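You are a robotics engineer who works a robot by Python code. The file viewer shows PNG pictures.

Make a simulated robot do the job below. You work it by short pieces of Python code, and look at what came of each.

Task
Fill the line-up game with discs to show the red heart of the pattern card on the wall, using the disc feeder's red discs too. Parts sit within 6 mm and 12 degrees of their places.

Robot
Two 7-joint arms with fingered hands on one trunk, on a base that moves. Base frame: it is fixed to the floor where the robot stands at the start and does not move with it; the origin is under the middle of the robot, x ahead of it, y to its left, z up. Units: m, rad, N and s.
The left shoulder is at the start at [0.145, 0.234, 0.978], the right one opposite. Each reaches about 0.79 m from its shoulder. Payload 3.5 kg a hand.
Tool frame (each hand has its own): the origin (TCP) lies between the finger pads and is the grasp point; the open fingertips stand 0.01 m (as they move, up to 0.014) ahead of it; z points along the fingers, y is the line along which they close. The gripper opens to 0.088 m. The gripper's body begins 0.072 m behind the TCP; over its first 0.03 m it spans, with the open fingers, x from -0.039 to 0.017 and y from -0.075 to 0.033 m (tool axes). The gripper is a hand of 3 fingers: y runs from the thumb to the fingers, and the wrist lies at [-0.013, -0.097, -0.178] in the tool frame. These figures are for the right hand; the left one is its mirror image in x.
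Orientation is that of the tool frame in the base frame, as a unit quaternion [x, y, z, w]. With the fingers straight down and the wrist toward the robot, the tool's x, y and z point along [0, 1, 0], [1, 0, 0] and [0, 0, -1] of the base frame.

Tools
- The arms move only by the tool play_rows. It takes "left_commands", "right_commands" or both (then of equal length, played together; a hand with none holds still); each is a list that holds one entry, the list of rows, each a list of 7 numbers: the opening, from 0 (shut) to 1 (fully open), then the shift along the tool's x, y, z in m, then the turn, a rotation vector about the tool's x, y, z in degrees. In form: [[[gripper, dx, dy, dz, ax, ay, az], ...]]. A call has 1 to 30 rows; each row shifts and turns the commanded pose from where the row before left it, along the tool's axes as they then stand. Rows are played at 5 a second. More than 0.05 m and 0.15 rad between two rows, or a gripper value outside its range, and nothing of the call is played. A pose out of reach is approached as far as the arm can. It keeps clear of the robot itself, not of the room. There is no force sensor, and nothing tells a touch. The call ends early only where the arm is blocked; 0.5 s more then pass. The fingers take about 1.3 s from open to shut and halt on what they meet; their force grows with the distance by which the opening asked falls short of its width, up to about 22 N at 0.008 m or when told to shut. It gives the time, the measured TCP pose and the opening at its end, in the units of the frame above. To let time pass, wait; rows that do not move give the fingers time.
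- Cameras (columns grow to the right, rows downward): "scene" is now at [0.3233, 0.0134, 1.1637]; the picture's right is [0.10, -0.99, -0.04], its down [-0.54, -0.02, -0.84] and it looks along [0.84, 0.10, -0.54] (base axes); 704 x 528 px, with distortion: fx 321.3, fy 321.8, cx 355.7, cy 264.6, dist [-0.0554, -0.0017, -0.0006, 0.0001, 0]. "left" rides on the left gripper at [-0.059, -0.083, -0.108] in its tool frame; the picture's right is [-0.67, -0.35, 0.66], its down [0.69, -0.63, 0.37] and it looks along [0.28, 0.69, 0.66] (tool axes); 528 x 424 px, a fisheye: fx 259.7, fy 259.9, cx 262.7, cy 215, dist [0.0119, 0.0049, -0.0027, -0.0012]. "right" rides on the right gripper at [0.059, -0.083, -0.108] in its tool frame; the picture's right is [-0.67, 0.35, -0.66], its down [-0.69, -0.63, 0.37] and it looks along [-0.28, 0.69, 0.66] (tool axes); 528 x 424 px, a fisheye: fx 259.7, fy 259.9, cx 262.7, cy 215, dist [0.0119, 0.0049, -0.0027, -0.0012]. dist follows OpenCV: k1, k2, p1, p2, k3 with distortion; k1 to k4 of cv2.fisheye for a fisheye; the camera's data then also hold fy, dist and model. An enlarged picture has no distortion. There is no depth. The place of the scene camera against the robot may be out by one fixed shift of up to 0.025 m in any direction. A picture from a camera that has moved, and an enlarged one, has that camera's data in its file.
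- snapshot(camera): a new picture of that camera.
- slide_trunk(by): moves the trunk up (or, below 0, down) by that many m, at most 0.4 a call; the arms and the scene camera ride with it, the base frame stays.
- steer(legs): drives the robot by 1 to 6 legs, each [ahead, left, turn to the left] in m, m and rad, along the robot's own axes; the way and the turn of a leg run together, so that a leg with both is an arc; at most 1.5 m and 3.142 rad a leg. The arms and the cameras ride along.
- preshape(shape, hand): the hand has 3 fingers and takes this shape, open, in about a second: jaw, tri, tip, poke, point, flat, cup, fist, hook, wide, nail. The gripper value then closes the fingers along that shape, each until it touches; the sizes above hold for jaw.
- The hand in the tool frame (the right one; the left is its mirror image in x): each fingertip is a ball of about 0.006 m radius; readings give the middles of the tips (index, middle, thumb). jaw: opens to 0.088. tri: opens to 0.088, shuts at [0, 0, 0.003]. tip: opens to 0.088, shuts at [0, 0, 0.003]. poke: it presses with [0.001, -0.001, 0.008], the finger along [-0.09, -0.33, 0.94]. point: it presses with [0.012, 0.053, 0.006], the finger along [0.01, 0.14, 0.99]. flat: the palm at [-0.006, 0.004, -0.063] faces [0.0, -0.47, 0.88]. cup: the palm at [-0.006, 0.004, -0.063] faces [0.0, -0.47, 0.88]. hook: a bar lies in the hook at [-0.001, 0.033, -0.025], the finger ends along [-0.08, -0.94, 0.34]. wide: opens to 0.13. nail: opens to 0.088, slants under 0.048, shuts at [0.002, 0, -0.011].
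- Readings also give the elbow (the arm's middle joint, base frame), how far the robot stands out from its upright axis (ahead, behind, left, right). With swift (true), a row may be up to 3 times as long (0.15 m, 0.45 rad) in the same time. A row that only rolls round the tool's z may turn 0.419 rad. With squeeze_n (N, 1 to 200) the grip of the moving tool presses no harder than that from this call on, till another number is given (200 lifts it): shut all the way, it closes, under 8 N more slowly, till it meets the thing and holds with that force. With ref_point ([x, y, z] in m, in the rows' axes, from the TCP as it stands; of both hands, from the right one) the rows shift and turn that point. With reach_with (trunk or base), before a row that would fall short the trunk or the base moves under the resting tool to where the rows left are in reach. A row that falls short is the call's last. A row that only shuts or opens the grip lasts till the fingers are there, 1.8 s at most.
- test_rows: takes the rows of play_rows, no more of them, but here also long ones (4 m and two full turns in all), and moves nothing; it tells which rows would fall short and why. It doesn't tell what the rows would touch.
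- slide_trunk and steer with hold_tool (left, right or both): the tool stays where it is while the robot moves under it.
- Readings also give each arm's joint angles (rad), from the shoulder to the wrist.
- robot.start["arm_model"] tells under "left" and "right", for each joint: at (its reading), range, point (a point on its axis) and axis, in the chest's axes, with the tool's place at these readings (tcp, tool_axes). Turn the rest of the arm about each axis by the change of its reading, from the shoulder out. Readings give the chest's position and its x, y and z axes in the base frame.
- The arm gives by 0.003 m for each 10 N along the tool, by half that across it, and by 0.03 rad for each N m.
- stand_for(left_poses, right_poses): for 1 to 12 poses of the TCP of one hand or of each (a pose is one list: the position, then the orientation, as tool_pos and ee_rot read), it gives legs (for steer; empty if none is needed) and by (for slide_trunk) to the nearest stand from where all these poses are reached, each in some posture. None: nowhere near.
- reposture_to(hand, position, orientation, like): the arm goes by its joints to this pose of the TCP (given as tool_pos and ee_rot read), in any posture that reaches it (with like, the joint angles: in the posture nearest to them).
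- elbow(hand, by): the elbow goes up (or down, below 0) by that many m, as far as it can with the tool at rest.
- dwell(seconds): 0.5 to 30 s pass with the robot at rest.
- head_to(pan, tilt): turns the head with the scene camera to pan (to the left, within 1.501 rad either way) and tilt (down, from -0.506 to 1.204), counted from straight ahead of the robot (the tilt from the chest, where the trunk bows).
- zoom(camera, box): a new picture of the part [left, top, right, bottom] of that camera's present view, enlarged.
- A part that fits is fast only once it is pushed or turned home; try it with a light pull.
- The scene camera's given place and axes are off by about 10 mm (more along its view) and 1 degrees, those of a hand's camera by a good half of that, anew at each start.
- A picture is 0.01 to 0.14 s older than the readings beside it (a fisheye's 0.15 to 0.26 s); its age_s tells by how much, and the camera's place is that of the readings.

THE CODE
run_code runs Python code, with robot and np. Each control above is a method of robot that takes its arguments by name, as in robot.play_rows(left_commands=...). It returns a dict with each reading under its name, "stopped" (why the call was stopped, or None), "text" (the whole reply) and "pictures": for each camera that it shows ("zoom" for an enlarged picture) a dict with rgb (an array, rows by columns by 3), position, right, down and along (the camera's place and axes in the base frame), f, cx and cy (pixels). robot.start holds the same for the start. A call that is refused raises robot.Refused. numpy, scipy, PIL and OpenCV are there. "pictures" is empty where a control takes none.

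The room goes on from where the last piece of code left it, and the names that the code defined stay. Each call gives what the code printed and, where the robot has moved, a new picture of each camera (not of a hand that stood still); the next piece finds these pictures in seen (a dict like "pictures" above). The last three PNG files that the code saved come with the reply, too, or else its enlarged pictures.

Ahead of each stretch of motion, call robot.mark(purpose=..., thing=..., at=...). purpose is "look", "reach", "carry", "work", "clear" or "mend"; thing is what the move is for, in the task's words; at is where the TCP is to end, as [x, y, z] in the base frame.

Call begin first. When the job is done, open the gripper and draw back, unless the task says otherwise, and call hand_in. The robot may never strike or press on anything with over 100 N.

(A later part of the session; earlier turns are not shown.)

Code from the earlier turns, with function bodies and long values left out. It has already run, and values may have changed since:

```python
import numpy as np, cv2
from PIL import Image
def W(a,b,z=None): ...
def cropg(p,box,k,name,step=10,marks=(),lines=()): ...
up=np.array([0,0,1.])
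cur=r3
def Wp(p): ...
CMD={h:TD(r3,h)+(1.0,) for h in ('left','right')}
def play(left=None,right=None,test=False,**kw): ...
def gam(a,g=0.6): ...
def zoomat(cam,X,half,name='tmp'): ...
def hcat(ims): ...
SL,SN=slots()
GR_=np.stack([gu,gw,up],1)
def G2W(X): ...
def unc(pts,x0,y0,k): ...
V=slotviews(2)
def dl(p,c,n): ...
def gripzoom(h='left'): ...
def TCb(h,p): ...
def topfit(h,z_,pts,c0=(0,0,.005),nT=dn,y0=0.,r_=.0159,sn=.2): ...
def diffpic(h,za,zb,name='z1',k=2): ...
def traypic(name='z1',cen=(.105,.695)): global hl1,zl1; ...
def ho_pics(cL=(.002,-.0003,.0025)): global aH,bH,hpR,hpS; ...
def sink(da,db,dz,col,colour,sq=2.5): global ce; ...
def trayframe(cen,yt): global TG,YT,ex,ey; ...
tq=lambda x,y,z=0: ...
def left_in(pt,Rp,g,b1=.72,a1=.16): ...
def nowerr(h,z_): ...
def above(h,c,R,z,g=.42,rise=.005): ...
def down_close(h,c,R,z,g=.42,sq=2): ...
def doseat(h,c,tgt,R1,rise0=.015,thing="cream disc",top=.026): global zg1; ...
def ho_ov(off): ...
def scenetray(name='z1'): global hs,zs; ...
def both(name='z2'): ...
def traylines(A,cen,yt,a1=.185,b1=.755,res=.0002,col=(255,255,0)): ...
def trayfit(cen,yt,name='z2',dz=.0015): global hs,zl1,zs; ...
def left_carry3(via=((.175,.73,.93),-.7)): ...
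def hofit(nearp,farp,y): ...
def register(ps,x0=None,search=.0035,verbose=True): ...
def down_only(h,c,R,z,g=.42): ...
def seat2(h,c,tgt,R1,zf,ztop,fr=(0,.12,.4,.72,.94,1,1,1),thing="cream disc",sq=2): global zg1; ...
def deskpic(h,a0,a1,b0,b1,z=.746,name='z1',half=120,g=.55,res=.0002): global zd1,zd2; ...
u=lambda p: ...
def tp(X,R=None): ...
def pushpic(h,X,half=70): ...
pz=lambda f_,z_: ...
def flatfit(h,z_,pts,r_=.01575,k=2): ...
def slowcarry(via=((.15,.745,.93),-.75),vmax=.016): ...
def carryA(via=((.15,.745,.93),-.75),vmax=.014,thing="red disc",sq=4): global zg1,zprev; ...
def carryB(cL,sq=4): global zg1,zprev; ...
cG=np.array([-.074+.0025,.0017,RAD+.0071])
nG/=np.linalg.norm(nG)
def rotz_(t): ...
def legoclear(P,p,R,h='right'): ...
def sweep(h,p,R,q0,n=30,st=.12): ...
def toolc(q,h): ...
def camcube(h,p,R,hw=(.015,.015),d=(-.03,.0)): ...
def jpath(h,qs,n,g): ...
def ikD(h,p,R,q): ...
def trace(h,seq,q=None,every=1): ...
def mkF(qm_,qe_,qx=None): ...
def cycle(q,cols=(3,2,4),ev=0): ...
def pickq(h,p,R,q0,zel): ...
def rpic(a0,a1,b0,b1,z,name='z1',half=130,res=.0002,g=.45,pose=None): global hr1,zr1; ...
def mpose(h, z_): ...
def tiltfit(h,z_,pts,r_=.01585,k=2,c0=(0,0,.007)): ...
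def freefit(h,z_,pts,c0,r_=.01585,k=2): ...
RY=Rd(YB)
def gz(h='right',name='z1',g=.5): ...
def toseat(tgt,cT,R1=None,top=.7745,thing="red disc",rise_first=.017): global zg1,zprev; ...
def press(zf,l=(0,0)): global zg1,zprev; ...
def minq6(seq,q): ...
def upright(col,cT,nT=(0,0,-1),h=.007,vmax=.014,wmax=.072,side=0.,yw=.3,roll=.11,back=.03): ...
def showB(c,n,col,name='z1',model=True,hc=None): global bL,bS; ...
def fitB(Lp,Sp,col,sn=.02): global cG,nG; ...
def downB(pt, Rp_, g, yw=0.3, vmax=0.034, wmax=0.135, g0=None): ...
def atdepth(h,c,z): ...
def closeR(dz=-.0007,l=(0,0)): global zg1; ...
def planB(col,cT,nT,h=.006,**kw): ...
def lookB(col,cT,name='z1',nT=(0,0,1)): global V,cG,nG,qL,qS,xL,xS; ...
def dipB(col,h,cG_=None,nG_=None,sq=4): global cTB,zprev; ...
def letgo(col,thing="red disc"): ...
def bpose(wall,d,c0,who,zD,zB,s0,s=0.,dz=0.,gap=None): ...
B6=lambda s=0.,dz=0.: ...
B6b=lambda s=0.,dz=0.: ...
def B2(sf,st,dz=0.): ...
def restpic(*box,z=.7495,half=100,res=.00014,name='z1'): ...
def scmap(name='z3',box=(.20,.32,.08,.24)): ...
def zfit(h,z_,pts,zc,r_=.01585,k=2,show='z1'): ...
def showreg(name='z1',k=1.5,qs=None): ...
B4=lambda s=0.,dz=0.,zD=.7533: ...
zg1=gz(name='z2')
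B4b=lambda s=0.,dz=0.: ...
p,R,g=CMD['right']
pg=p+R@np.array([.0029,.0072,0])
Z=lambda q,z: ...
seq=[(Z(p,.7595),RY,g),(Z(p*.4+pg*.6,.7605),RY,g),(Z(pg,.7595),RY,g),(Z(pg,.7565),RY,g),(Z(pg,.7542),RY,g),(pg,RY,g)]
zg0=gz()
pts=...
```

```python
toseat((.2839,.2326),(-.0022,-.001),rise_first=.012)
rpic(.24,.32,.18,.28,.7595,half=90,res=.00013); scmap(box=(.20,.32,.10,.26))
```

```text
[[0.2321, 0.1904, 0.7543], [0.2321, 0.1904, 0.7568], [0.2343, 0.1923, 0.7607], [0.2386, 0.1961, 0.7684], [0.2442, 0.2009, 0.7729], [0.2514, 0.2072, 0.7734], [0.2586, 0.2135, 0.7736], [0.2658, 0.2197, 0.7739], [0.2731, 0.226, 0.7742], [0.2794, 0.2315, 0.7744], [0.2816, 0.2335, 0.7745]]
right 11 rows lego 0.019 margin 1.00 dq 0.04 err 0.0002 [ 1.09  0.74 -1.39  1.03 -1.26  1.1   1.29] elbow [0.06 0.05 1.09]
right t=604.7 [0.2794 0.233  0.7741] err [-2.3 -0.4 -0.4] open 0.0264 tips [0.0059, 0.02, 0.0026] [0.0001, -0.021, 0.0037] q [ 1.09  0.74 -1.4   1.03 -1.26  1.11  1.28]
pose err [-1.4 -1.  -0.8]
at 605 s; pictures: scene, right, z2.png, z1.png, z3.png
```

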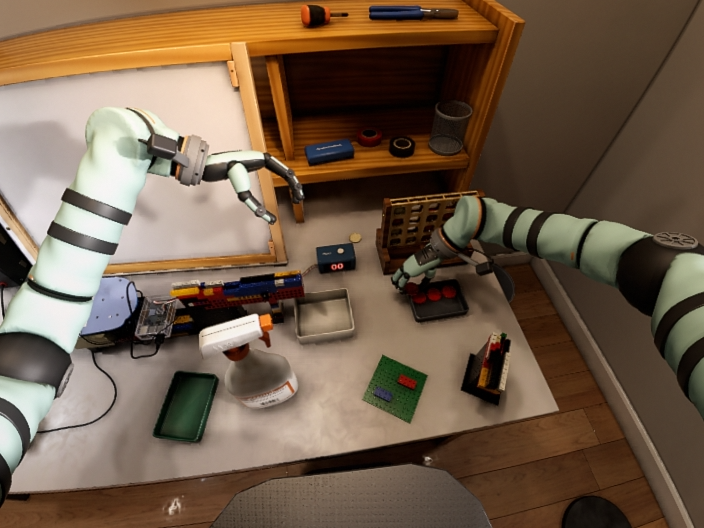

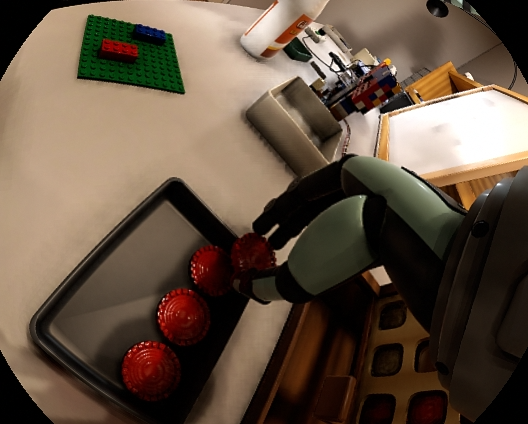

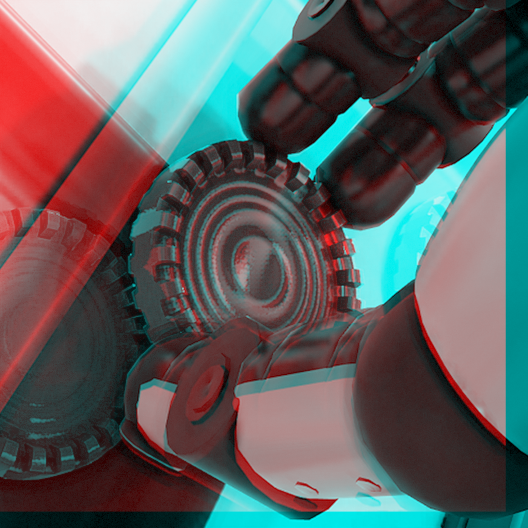

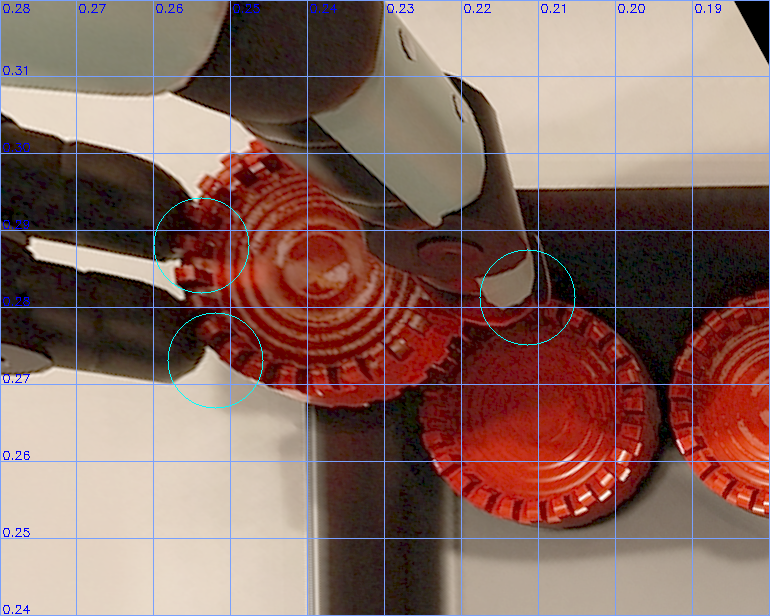

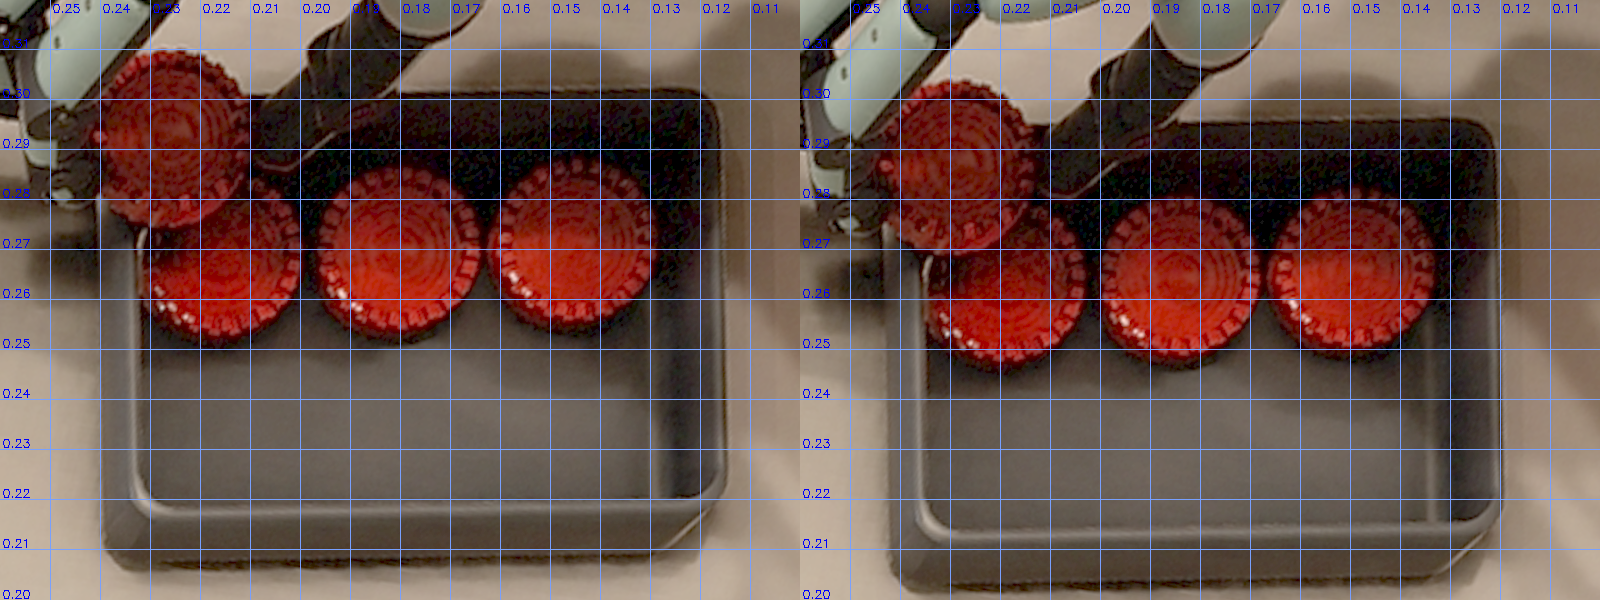

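```python
press(.7675,(0,.0005))
```

```text
right t=605.8 [0.281  0.2341 0.7685] err [-0.7  0.1  1. ] open 0.0256 tips [0.0054, 0.0195, 0.003] [0.0004, -0.0197, 0.0029] q [ 1.09  0.71 -1.39  0.99 -1.26  1.11  1.26]
(array([ 0.7,  0.6, -0.1]), array([0.0013, 0.0034, 0.0032])) [[0.0054, 0.0195, 0.003], [-0.0086, 0.0187, 0.003], [0.0004, -0.0197, 0.0029]]
at 606 s; pictures: scene, right, z1.png, z2.png
```

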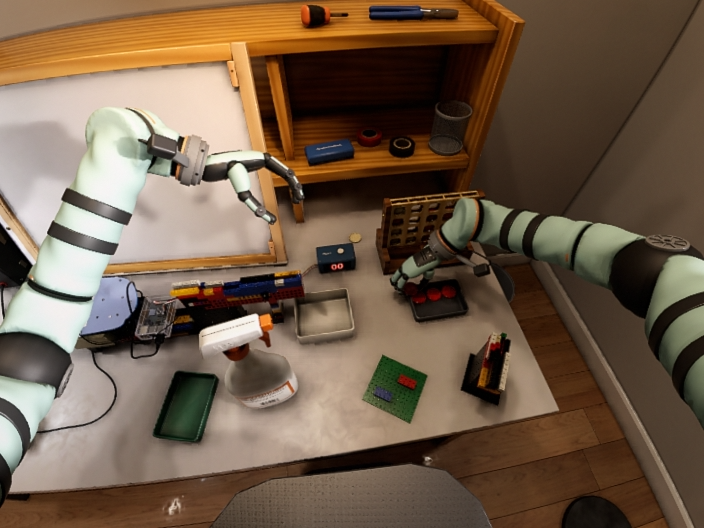

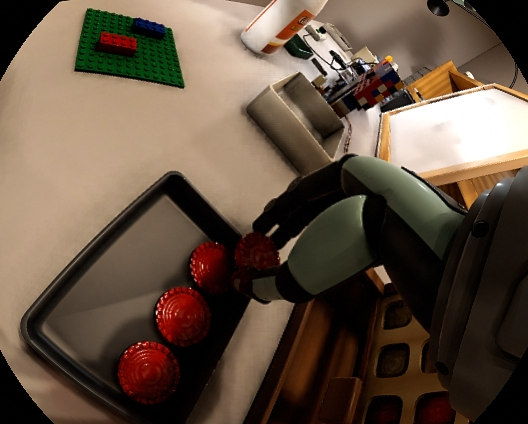

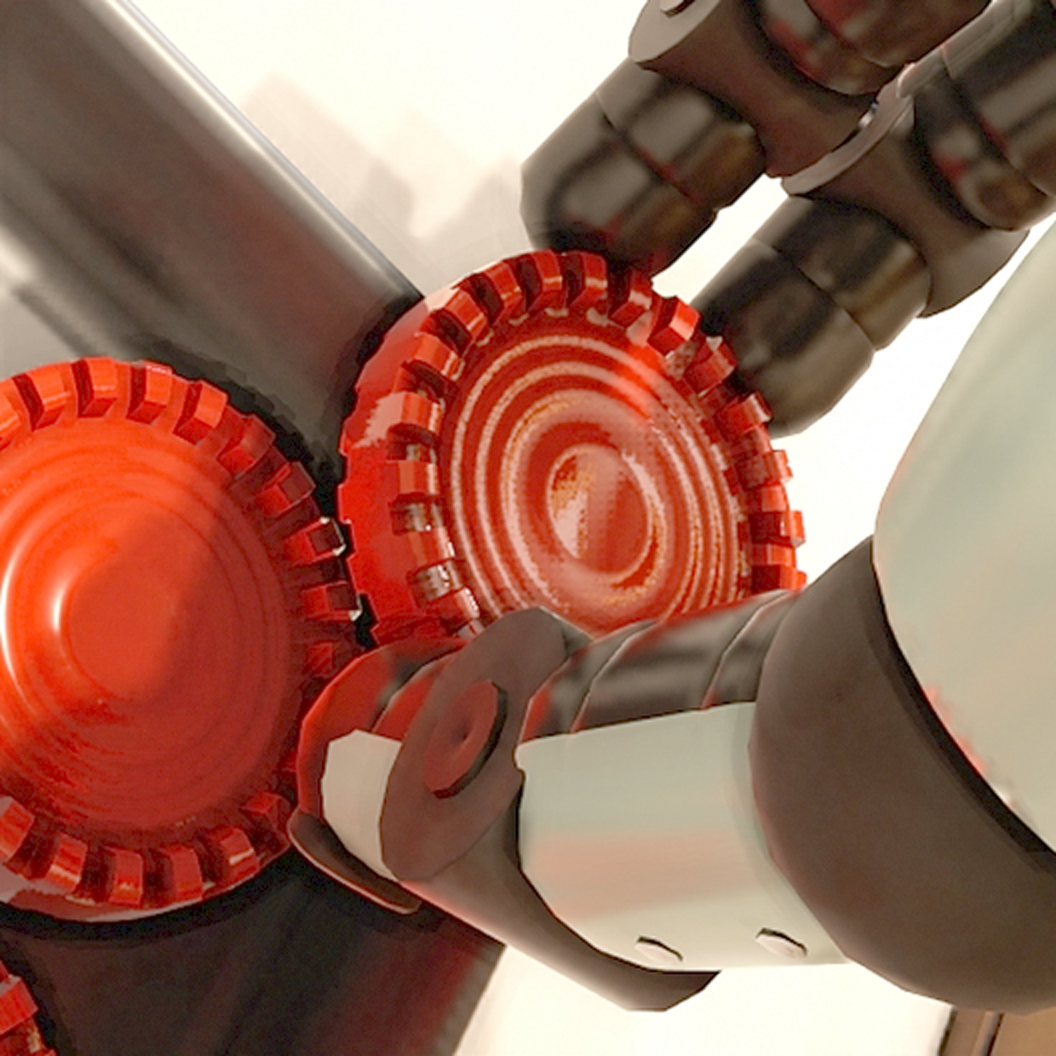

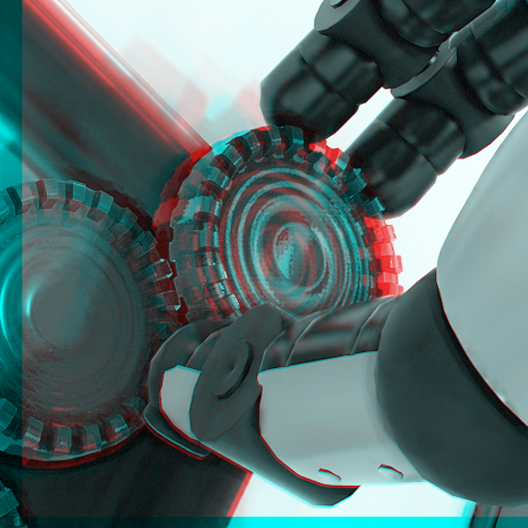

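```python
pts=[(492,264),(540,250),(592,254),(643,275),(692,308),(730,352),(765,402),(790,462),(803,525),(806,580),(452,290),(418,332),(398,395),(390,460),(393,530),(410,590)]
cH,nH=topfit('right',zg1,unc(pts,0,0,2),y0=-.0003)
Image.fromarray(cropg(dict(rgb=gam(zg1['rgb'],.5)),(0,0,528,528),2,None,lines=dl(TCb('right',zg1),cH,nH))).save('z1.png')
cTB=cH+np.array([-.0011,-.0014,-.0005]); print(cTB)
seq,Kf=planB(4,cTB,nH,yw=.35,vmax=.0145,wmax=.075,back=.025,roll=.12)
```

```text
disc in tool [-2.25 -0.34  4.88] [ 0.013 -0.024 -1.   ] r 16.00 rms 0.59
[-0.0033 -0.0017  0.0044]
min q6 0.46 right 30 rows lego 0.067 margin 0.95 dq 0.09 err 0.0001 [ 0.4   0.63 -0.25  1.38 -0.89  0.55 -0.16] elbow [-0.07  0.02  0.97]
at 606 s; pictures: z1.png
```

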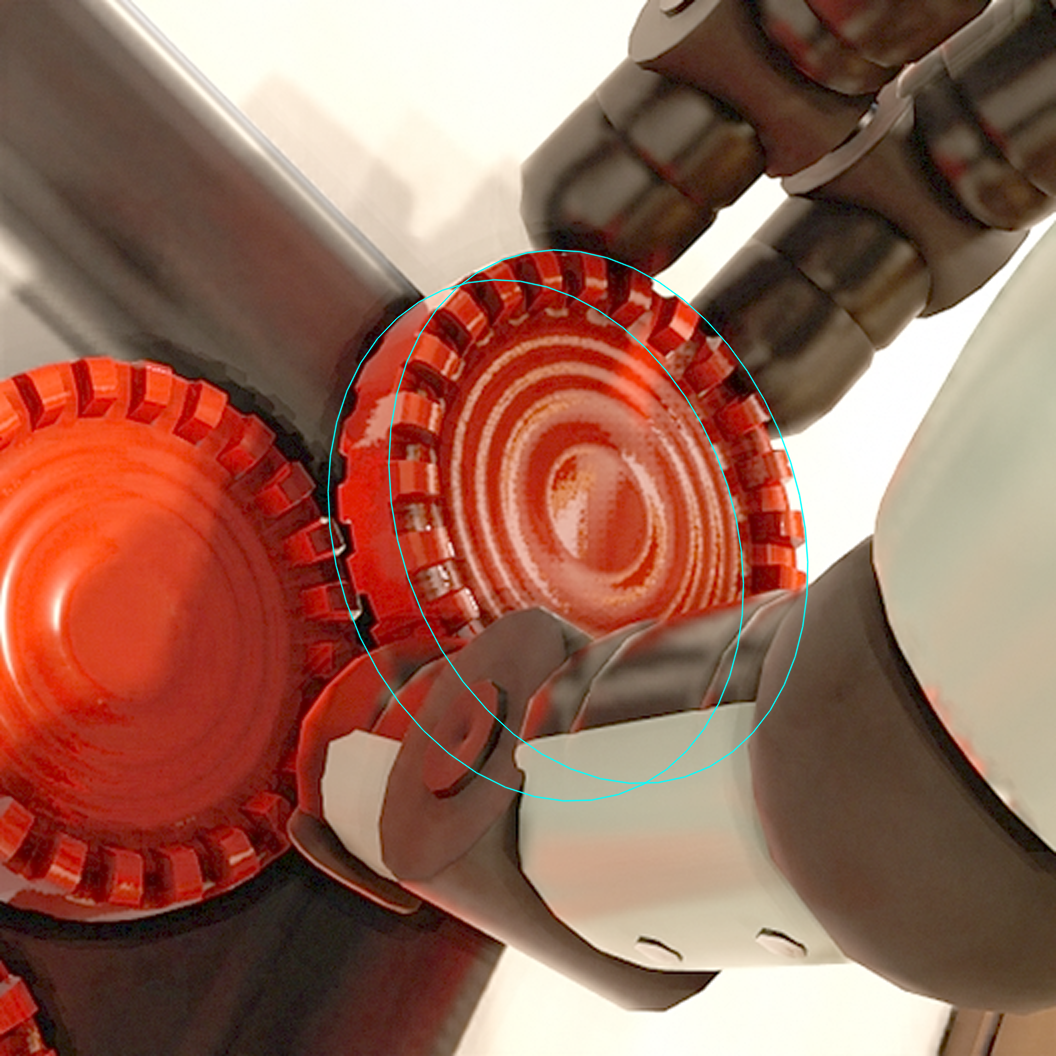

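```python
assert len(seq)<=30
robot.mark(purpose="carry", thing="red disc to column 4", at=Wp(Kf[0]-up*.009))
zprev=zg1; play(right=seq,squeeze_n=4)
lookB(4,cTB,nT=-nH); diffpic('right',zprev,V['R'],'z2',k=1); showreg('z3',k=1.2)
```

```text
right t=612.1 [0.3912 0.142  0.9388] err [ 0.5  2.  -2. ] open 0.0271 tips [0.0051, 0.0187, 0.0026] [0.0002, -0.0195, 0.002] q [ 0.42  0.63 -0.25  1.36 -0.88  0.56 -0.18]
by pose: u -1.36 w 1.32 h 4.30 [-0.006  1.     0.001] xL [-4.  -0.2  3.8 -0.  -1.1 -2.5] xS [ 0.6  1.6 -1.8 -0.   0.2  0.3]
at 612 s; pictures: scene, right, z1.png, z2.png, z3.png
```

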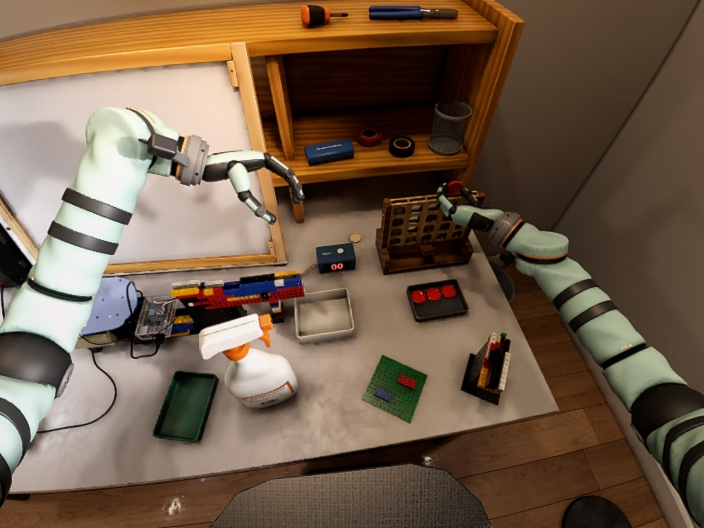

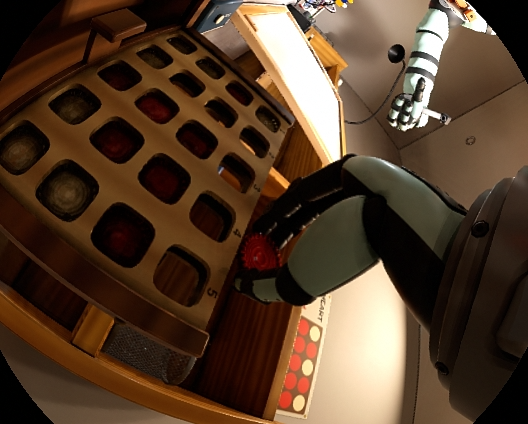

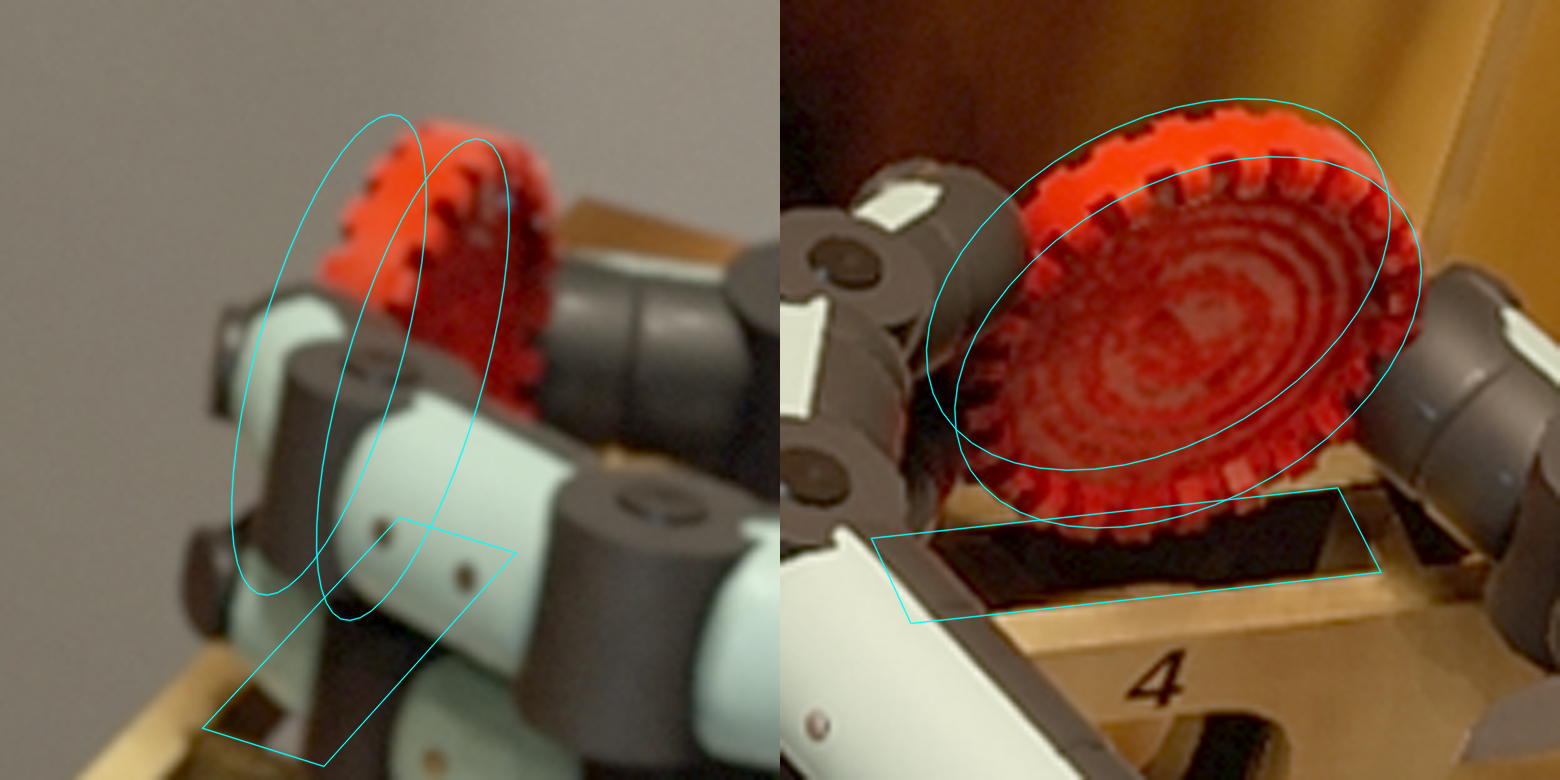

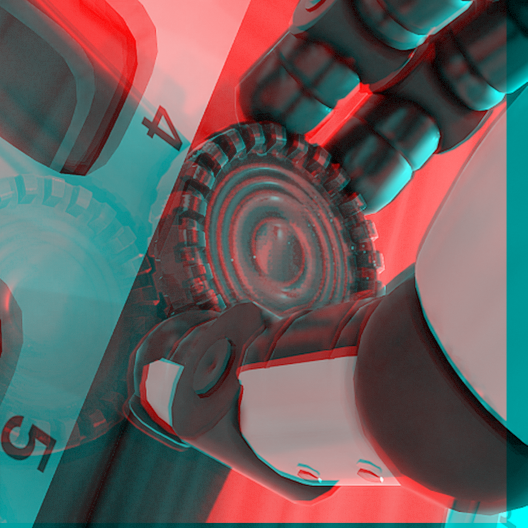

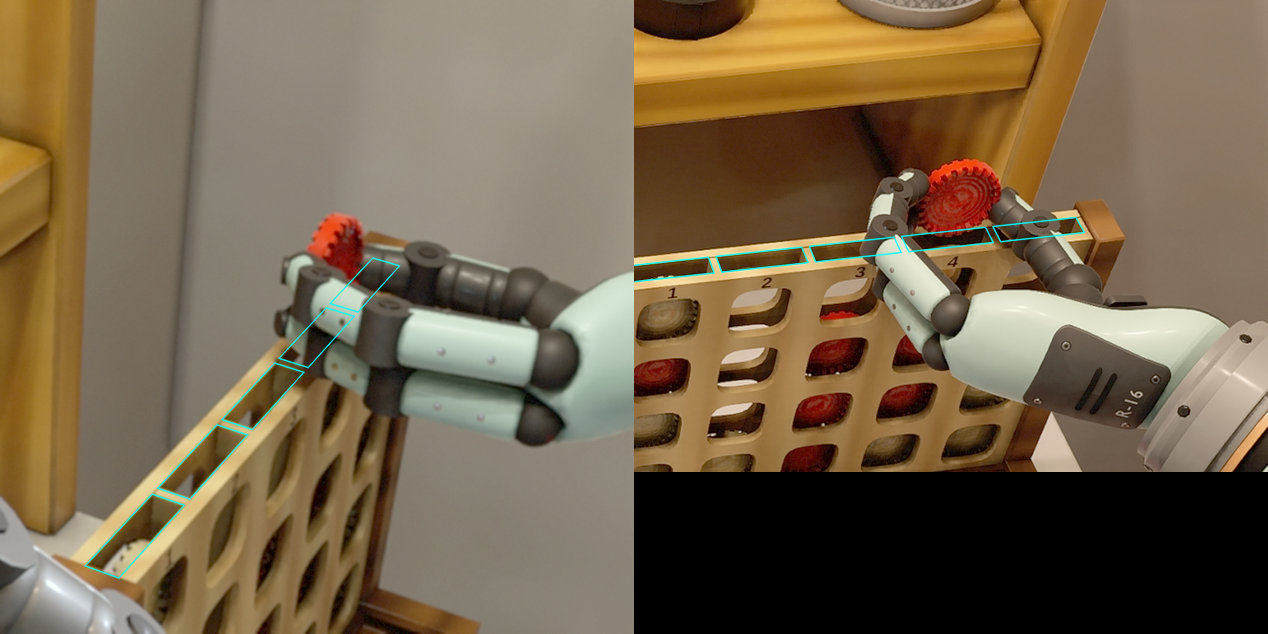

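```python
Lp=[(320,268),(340,213),(368,170),(397,135),(430,119),(475,124),(515,135),(543,160),(555,210),(555,260),(551,320),(543,375),(534,415)]
Sp=[(1022,205),(1050,178),(1100,146),(1160,118),(1220,106),(1280,108),(1330,124),(1370,152),(1398,205),(1416,255),(1420,295),(1408,345),(1385,385),(1350,430),(1305,472),(1252,508),(1200,528),(1145,542),(1095,542),(1050,532),(1010,510),(975,475),(962,430)]
fitB(Lp,Sp,4,sn=.01)
```

```text
LS: u -2.92 w -2.46 n [ 0.005  0.999 -0.033] foot w -2.99 h 6.57 pad [-0.38 -0.75] rms 1.08
at 612 s; pictures: z1.png
```

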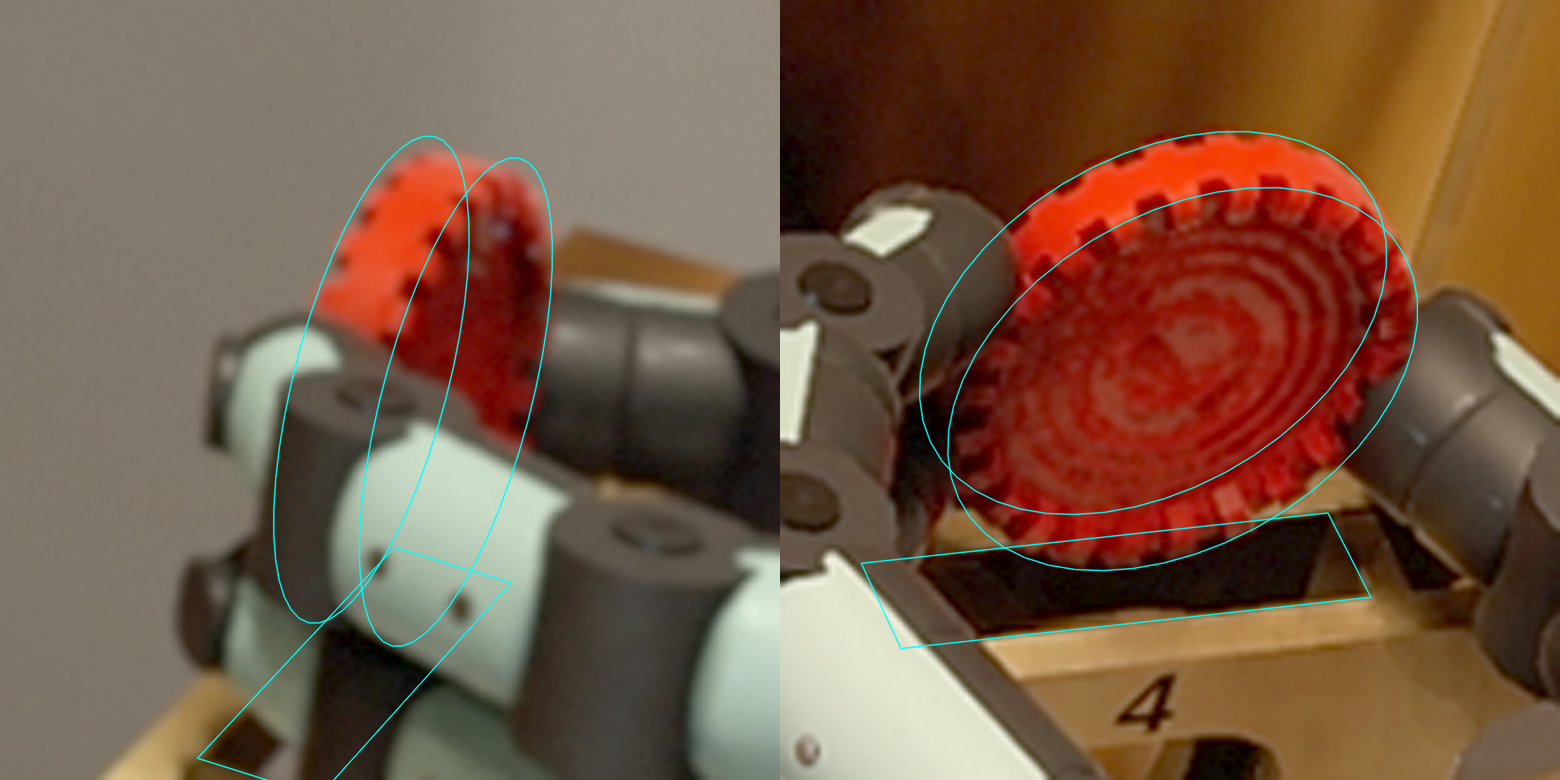

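```python
dipB(4,.0012,cG_=cG+np.array([.0010,.0008,-.0003]),nG_=(.002,1,-.01))
```

```text
disc in hand by L,S [-5.4  0.   0.5]
corr [ 1.71 -1.93 -5.09] [-0.    -0.01   0.002]
right t=613.1 [0.3933 0.1394 0.9367] err [0.8 1.3 1. ] open 0.0271 tips [0.0051, 0.0187, 0.0026] [-0.001, -0.0202, 0.0019] q [ 0.42  0.61 -0.24  1.33 -0.88  0.59 -0.22]
by pose: u 0.20 w -0.56 h 2.91 [-0.004  1.     0.008] xL [-3.7 -0.3  3.7 -0.  -1.2 -1.9] xS [ 0.7  1.9 -2.1 -0.   0.3  0.7]
at 615 s; pictures: scene, right, z1.png, z2.png
```

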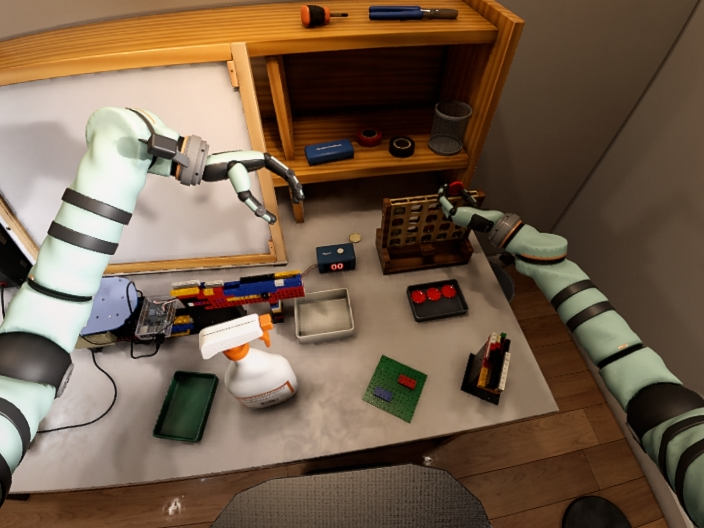

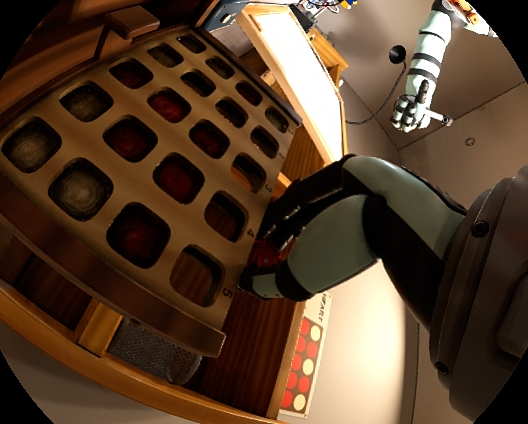

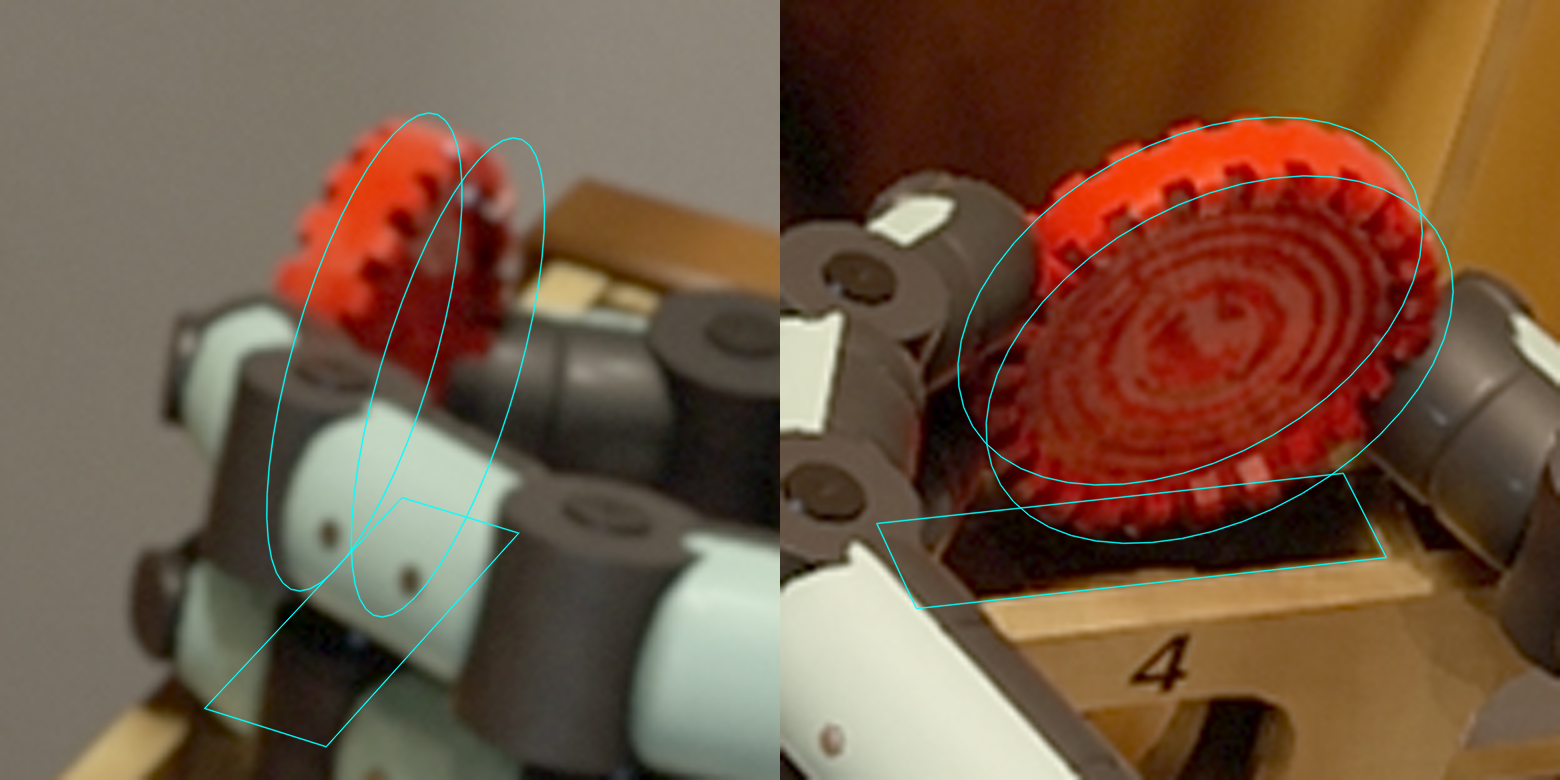

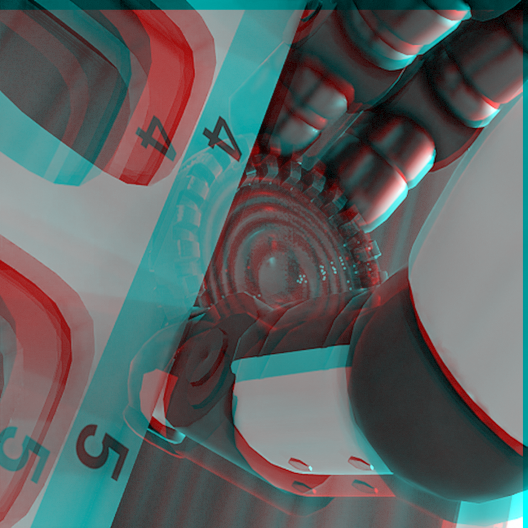

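```python
z_=gripzoom('right')
Image.fromarray(hcat([cropg(dict(rgb=gam(zprev['rgb'],.4)),(0,0,528,528),1.5,None),cropg(dict(rgb=gam(z_['rgb'],.4)),(0,0,528,528),1.5,None)])).save('z1.png')
Xs=W(*SL[3])+[0,0,.015]
a_=zoomat('left',Xs,20); b_=zoomat('scene',Xs,24)
Image.fromarray(hcat([cv2.resize(gam(a_['rgb'],.55),(790,790)),cv2.resize(gam(b_['rgb'],.55),(790,790*b_['rgb'].shape[0]//b_['rgb'].shape[1]))])).save('z2.png')
print(cur['right_fingertips'],nowerr('right',z_))
```

```text
[[0.0051, 0.0187, 0.0026], [-0.0086, 0.0187, 0.003], [-0.001, -0.0202, 0.0019]] (array([ 2.3, -1. , -1.6]), array([-0.0013,  0.0033,  0.002 ]))
at 615 s; pictures: z1.png, z2.png
```

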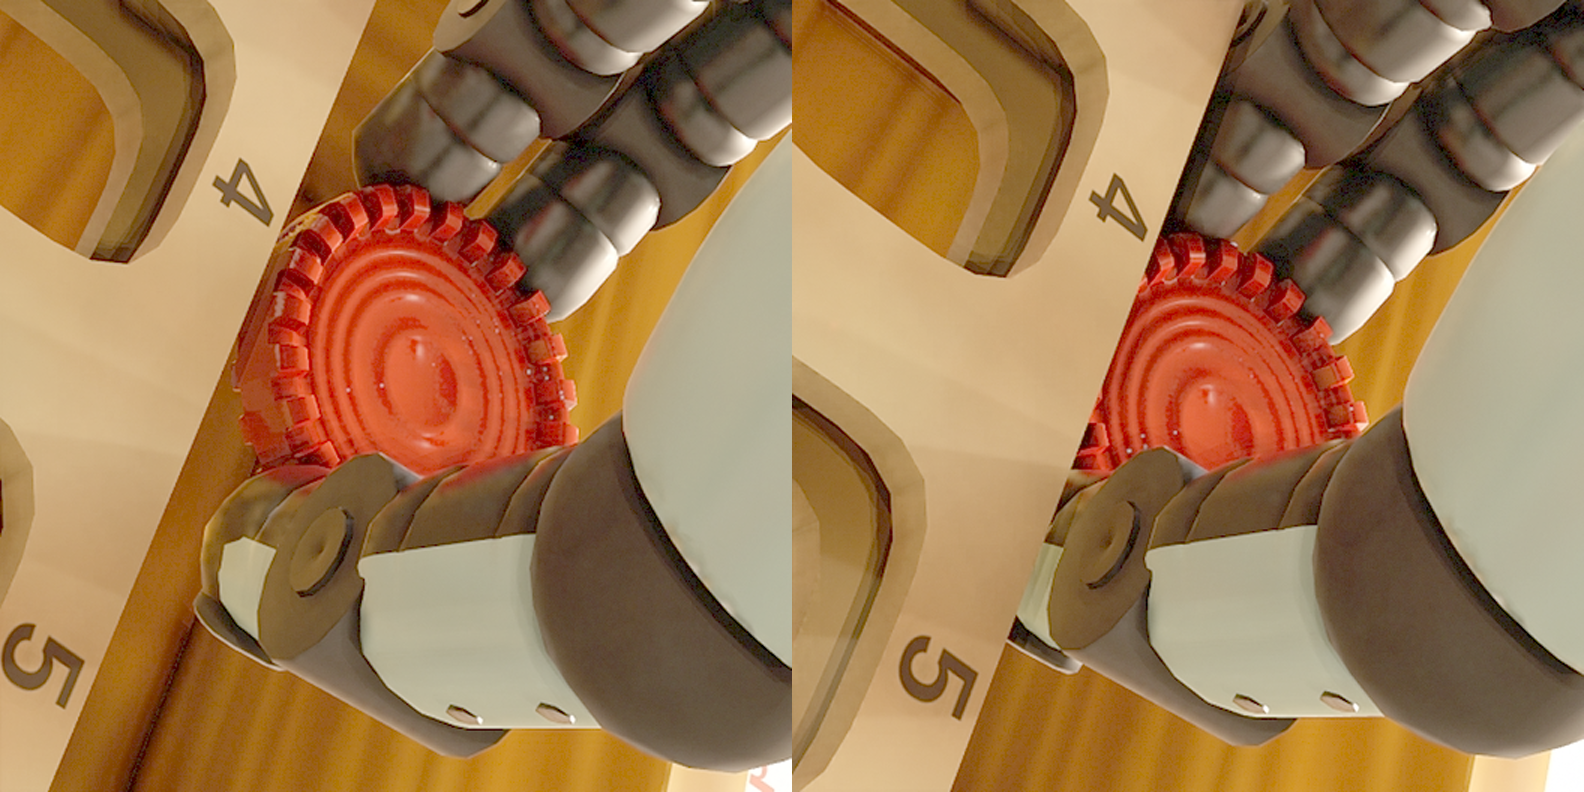

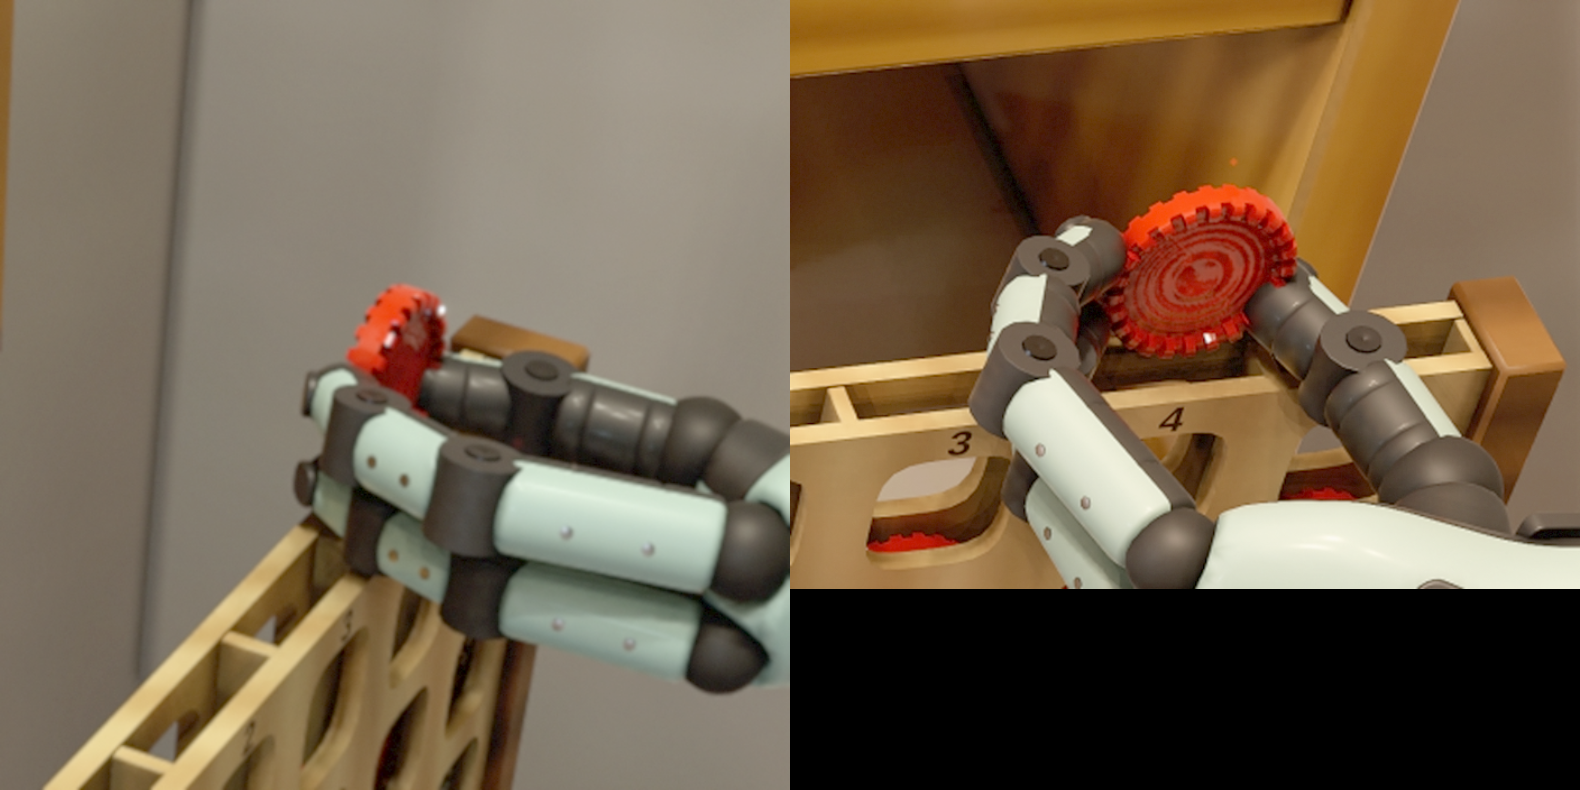

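```python
Vold=V; lookB(4,cTB+np.array([-.003,-.001,0.002]),nT=-nH); showB(G2W(cG),GR_@nG,4,model=False); print(cur['clock']); showreg('z3',k=1.2)
Image.fromarray(cropg(dict(rgb=gam(V['R']['rgb'],.4)),(0,0,528,528),2,None)).save('z2.png')
```

```text
by pose: u 1.58 w 1.43 h 5.76 [-0.004  1.     0.008] xL [-3.2  0.   3.4 -0.  -1.2 -1.6] xS [ 0.3  1.  -1.3 -0.   0.8 -0.4]
613.1
at 615 s; pictures: z1.png, z3.png, z2.png
```

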